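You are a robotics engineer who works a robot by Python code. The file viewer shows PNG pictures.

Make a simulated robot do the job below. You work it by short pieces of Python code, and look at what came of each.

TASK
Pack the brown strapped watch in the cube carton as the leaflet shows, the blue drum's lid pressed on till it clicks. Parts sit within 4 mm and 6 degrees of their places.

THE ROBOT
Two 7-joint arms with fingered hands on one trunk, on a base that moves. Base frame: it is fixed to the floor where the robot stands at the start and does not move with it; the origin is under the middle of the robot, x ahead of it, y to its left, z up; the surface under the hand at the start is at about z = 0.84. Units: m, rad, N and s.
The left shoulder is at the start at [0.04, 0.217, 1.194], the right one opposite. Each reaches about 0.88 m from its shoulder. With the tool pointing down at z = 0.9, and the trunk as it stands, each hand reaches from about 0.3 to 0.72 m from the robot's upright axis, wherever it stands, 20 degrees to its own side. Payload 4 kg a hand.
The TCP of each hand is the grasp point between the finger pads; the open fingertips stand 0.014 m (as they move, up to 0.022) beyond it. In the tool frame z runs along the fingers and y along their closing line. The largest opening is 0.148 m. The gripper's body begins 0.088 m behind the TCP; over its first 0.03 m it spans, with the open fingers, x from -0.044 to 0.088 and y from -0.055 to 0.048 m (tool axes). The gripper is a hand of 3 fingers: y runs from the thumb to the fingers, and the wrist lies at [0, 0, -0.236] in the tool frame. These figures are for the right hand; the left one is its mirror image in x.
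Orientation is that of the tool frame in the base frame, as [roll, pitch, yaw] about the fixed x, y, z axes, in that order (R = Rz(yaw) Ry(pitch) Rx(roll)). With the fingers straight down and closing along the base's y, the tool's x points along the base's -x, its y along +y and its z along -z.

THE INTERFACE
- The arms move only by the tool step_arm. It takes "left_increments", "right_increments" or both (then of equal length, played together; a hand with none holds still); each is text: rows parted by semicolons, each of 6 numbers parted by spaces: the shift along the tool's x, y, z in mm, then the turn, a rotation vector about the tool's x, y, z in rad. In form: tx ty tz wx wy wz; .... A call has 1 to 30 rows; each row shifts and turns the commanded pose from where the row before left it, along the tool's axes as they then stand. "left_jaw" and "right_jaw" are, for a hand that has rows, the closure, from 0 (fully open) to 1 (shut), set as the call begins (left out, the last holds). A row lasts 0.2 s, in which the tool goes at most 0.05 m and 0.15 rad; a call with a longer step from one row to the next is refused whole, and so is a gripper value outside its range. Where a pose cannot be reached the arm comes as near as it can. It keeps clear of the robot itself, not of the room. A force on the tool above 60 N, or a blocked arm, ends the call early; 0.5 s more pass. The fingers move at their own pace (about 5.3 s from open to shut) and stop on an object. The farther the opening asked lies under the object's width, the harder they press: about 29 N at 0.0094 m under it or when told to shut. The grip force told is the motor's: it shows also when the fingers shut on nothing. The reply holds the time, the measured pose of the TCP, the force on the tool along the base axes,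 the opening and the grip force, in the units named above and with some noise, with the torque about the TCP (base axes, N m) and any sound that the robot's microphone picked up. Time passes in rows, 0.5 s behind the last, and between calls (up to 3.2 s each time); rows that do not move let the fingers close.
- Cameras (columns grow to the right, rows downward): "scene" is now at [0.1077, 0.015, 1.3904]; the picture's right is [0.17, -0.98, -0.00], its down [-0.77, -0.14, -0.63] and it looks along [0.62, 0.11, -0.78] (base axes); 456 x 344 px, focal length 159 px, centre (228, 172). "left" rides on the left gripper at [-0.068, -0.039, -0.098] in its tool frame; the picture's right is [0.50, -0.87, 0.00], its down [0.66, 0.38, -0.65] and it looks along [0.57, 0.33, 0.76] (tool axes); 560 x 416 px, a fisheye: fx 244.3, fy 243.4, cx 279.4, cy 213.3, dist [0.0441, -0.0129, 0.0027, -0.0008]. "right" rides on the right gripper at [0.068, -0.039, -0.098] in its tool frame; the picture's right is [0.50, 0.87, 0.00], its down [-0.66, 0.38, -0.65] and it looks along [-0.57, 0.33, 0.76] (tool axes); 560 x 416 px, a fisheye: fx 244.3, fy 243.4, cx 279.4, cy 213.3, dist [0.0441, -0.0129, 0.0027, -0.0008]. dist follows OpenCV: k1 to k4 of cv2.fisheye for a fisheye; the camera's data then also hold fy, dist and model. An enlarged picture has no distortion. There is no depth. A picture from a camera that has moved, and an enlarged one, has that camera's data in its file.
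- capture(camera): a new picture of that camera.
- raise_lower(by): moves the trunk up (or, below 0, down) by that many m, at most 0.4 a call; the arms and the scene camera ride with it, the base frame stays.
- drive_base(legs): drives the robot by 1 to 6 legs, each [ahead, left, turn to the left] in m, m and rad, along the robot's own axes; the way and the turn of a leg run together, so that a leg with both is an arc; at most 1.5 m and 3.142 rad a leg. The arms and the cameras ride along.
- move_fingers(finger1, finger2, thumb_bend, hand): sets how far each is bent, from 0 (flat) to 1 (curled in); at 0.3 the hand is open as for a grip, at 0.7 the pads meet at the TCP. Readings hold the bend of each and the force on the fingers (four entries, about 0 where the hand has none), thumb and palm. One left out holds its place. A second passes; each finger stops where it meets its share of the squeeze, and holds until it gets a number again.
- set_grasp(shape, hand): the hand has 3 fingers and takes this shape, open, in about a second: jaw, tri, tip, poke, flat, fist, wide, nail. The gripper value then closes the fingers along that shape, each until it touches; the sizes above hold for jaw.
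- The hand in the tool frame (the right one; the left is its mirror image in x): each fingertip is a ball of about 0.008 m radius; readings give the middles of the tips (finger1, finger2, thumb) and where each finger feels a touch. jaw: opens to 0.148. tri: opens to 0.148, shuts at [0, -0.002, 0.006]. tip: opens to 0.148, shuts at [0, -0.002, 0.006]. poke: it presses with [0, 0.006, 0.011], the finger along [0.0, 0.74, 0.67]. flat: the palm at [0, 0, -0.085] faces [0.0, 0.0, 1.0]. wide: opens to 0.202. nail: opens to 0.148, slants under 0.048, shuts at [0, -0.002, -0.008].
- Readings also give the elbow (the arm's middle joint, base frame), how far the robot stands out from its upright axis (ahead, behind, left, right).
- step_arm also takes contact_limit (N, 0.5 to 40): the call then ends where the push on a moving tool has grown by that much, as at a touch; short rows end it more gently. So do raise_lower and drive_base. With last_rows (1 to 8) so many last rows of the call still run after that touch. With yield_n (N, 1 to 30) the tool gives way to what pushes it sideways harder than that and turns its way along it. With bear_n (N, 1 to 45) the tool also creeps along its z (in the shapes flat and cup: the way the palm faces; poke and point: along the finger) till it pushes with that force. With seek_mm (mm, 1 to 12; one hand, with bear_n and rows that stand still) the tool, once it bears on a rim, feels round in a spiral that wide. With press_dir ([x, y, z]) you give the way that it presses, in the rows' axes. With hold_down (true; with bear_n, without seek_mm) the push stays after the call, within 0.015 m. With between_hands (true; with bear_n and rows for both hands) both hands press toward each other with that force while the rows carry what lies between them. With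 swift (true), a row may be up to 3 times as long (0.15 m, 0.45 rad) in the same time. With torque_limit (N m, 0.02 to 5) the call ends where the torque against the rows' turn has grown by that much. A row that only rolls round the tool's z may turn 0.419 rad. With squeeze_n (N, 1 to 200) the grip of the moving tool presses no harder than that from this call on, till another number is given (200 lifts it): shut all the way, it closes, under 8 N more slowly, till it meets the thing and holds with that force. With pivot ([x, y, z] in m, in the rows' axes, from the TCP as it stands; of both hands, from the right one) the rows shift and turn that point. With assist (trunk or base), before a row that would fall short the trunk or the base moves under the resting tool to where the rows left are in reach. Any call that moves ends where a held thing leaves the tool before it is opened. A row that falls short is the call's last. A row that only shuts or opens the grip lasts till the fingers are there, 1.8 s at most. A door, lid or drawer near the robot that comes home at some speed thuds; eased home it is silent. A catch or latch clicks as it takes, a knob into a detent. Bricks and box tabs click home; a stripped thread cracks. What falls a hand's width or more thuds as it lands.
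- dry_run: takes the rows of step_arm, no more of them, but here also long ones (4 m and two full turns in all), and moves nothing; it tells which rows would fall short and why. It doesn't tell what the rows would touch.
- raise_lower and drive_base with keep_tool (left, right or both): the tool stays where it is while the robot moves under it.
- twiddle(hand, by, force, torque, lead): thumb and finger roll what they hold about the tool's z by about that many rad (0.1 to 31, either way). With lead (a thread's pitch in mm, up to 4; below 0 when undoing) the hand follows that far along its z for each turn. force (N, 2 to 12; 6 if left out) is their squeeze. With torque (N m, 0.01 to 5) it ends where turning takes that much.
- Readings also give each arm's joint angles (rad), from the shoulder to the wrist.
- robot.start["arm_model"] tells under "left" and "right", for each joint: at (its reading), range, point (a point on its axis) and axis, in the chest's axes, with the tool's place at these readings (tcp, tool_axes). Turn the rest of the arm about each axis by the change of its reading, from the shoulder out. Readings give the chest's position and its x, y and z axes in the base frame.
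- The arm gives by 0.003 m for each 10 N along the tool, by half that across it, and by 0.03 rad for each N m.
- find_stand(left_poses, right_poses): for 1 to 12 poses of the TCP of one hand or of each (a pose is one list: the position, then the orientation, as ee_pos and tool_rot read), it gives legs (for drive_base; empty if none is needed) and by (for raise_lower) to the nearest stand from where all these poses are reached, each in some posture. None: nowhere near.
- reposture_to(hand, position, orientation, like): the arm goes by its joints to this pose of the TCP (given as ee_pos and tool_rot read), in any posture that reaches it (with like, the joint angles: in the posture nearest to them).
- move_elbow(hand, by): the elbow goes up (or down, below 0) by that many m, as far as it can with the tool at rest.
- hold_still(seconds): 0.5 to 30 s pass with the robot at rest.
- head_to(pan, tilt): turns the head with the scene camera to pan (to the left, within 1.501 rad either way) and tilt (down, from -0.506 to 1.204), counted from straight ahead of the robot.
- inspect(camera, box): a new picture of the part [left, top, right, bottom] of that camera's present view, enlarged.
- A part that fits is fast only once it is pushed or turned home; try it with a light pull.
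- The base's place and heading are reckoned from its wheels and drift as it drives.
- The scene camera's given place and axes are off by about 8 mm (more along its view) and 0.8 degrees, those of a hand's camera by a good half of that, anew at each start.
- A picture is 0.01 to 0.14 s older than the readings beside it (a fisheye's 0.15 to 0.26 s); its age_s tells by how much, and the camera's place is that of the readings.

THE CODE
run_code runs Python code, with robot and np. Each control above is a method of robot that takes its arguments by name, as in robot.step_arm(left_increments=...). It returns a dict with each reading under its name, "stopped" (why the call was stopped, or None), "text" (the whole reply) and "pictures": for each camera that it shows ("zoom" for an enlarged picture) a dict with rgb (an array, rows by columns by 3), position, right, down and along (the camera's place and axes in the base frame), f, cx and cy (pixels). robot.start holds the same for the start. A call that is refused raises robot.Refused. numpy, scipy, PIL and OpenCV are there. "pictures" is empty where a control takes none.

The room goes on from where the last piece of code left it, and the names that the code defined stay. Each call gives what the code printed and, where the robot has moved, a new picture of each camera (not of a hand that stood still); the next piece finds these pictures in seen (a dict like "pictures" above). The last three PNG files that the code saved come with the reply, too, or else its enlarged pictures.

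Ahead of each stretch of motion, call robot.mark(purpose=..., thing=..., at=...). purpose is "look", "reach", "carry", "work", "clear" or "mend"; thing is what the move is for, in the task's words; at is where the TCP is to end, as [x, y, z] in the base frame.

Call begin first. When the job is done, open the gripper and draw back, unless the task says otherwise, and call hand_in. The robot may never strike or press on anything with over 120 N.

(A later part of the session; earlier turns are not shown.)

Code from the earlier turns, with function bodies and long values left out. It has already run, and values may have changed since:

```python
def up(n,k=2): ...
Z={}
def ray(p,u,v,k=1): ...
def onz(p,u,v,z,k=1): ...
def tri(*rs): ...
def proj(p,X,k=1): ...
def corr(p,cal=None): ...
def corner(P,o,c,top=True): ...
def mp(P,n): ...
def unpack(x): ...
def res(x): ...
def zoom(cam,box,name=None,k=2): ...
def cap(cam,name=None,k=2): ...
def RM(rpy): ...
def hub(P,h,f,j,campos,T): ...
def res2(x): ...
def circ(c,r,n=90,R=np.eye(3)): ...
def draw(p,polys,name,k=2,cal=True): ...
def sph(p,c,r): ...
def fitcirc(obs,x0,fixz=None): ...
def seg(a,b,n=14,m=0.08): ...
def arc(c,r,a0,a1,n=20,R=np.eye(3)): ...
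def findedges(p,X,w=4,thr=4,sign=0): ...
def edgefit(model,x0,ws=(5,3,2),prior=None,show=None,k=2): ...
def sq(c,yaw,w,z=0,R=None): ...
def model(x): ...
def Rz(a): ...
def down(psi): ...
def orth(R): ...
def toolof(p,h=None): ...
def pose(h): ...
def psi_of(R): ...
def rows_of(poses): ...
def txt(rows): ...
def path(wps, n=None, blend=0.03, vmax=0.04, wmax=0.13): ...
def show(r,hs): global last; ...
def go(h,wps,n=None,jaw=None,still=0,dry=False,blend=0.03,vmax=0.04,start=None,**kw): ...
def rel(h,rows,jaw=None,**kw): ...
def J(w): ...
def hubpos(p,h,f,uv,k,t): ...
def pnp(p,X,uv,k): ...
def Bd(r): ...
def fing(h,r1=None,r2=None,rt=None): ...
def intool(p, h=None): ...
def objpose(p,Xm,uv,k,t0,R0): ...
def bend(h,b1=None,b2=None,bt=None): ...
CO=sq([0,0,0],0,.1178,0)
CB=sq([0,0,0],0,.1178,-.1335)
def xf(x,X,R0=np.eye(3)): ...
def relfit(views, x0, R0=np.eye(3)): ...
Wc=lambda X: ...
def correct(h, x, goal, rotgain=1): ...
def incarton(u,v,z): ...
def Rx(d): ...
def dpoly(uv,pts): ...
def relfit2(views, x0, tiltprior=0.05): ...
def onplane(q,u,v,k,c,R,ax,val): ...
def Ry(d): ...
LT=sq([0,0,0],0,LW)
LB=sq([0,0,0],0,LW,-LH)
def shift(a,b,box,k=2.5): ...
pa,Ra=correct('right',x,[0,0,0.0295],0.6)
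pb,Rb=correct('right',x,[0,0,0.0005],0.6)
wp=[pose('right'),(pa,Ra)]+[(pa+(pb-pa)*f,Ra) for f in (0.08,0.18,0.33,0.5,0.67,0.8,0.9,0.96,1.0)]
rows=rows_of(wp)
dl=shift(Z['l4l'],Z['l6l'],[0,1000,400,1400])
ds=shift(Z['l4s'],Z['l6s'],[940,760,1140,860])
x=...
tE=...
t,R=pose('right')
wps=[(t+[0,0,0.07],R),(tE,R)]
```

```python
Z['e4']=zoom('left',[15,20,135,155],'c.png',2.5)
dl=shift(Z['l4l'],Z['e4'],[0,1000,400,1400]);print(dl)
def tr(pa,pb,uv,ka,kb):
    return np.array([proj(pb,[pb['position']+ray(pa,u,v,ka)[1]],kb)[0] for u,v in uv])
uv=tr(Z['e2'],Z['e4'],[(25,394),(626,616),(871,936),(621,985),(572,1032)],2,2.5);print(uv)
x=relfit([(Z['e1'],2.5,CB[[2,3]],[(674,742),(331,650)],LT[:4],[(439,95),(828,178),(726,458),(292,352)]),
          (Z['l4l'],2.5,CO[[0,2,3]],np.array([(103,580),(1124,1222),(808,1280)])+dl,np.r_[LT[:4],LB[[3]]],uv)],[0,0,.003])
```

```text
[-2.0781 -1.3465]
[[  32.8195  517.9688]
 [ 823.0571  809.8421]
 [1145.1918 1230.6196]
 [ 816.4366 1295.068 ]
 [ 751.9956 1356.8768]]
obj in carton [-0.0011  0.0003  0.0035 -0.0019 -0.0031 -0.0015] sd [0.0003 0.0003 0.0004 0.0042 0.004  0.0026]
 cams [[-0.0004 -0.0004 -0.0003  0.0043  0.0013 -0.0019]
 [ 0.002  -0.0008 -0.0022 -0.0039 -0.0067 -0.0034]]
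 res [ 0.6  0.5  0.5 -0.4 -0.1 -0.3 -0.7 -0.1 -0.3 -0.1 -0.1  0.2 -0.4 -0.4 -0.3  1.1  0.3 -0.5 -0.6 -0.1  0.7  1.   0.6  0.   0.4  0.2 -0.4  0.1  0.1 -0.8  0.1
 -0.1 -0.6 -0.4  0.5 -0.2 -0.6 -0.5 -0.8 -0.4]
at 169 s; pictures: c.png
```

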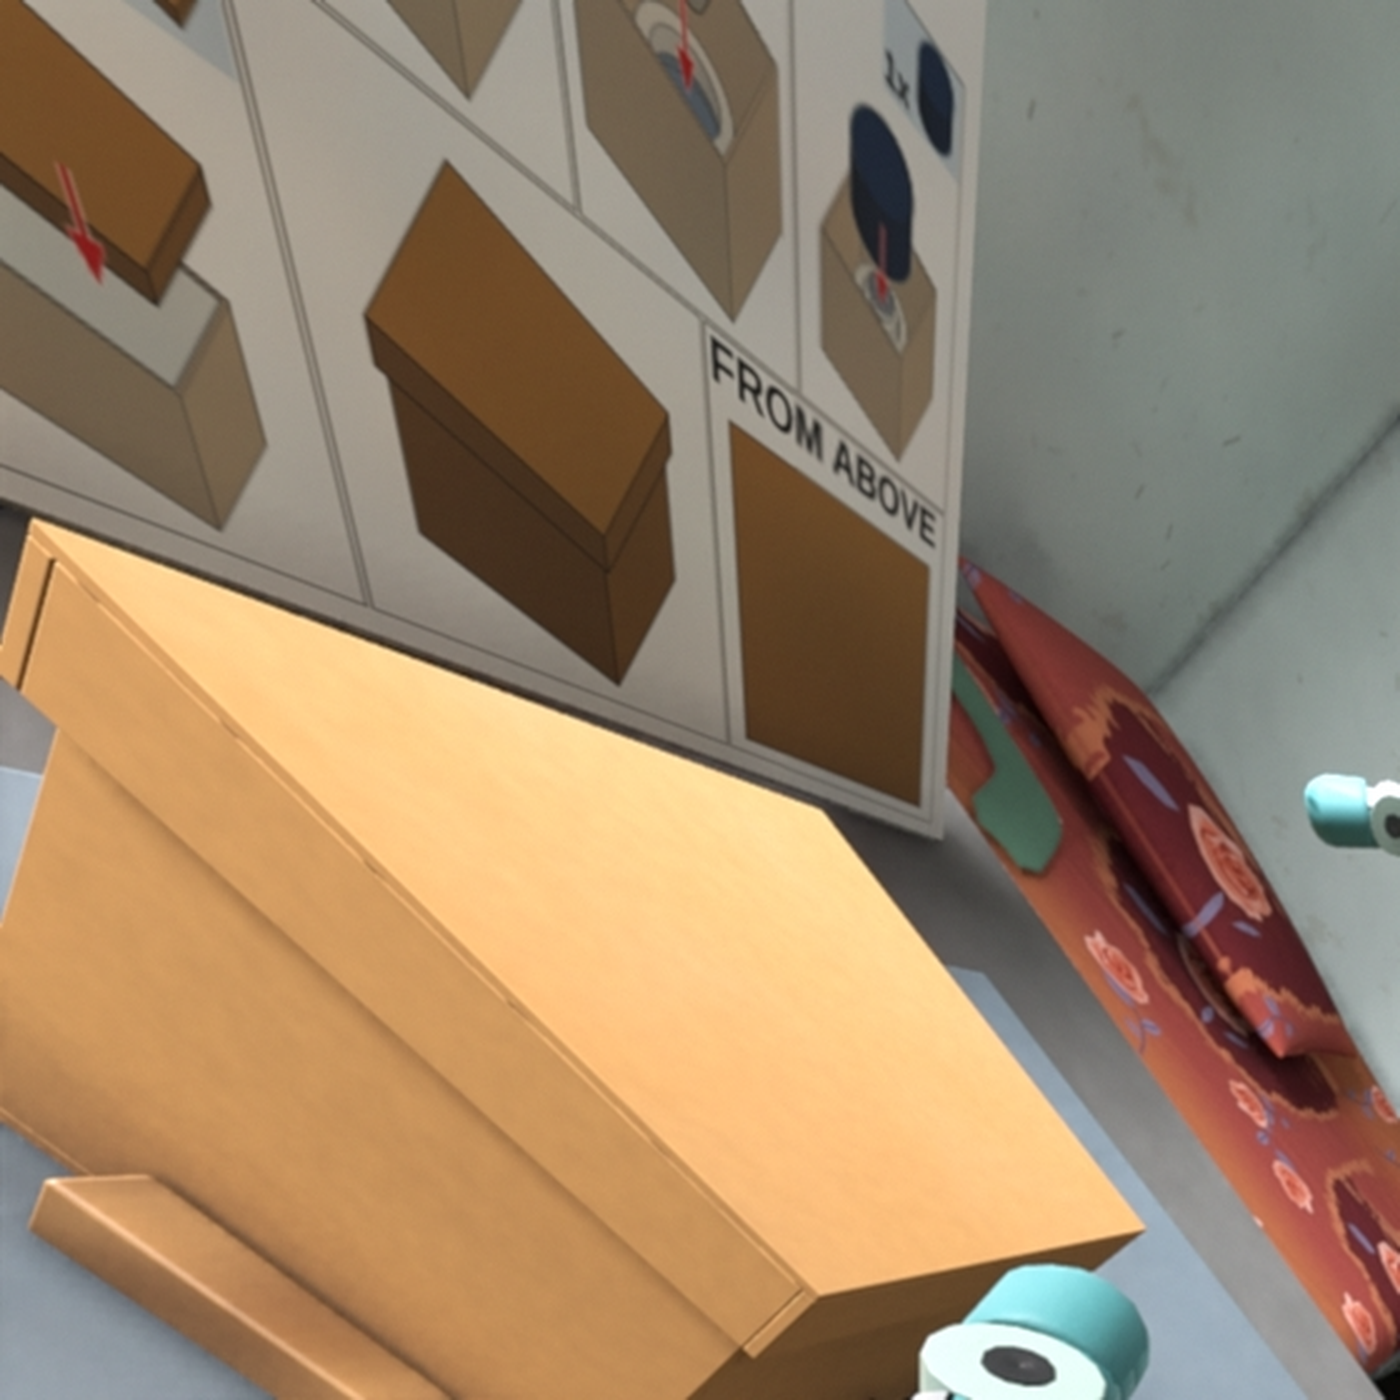

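Request:
hand_in()

```text
Handed in.
```

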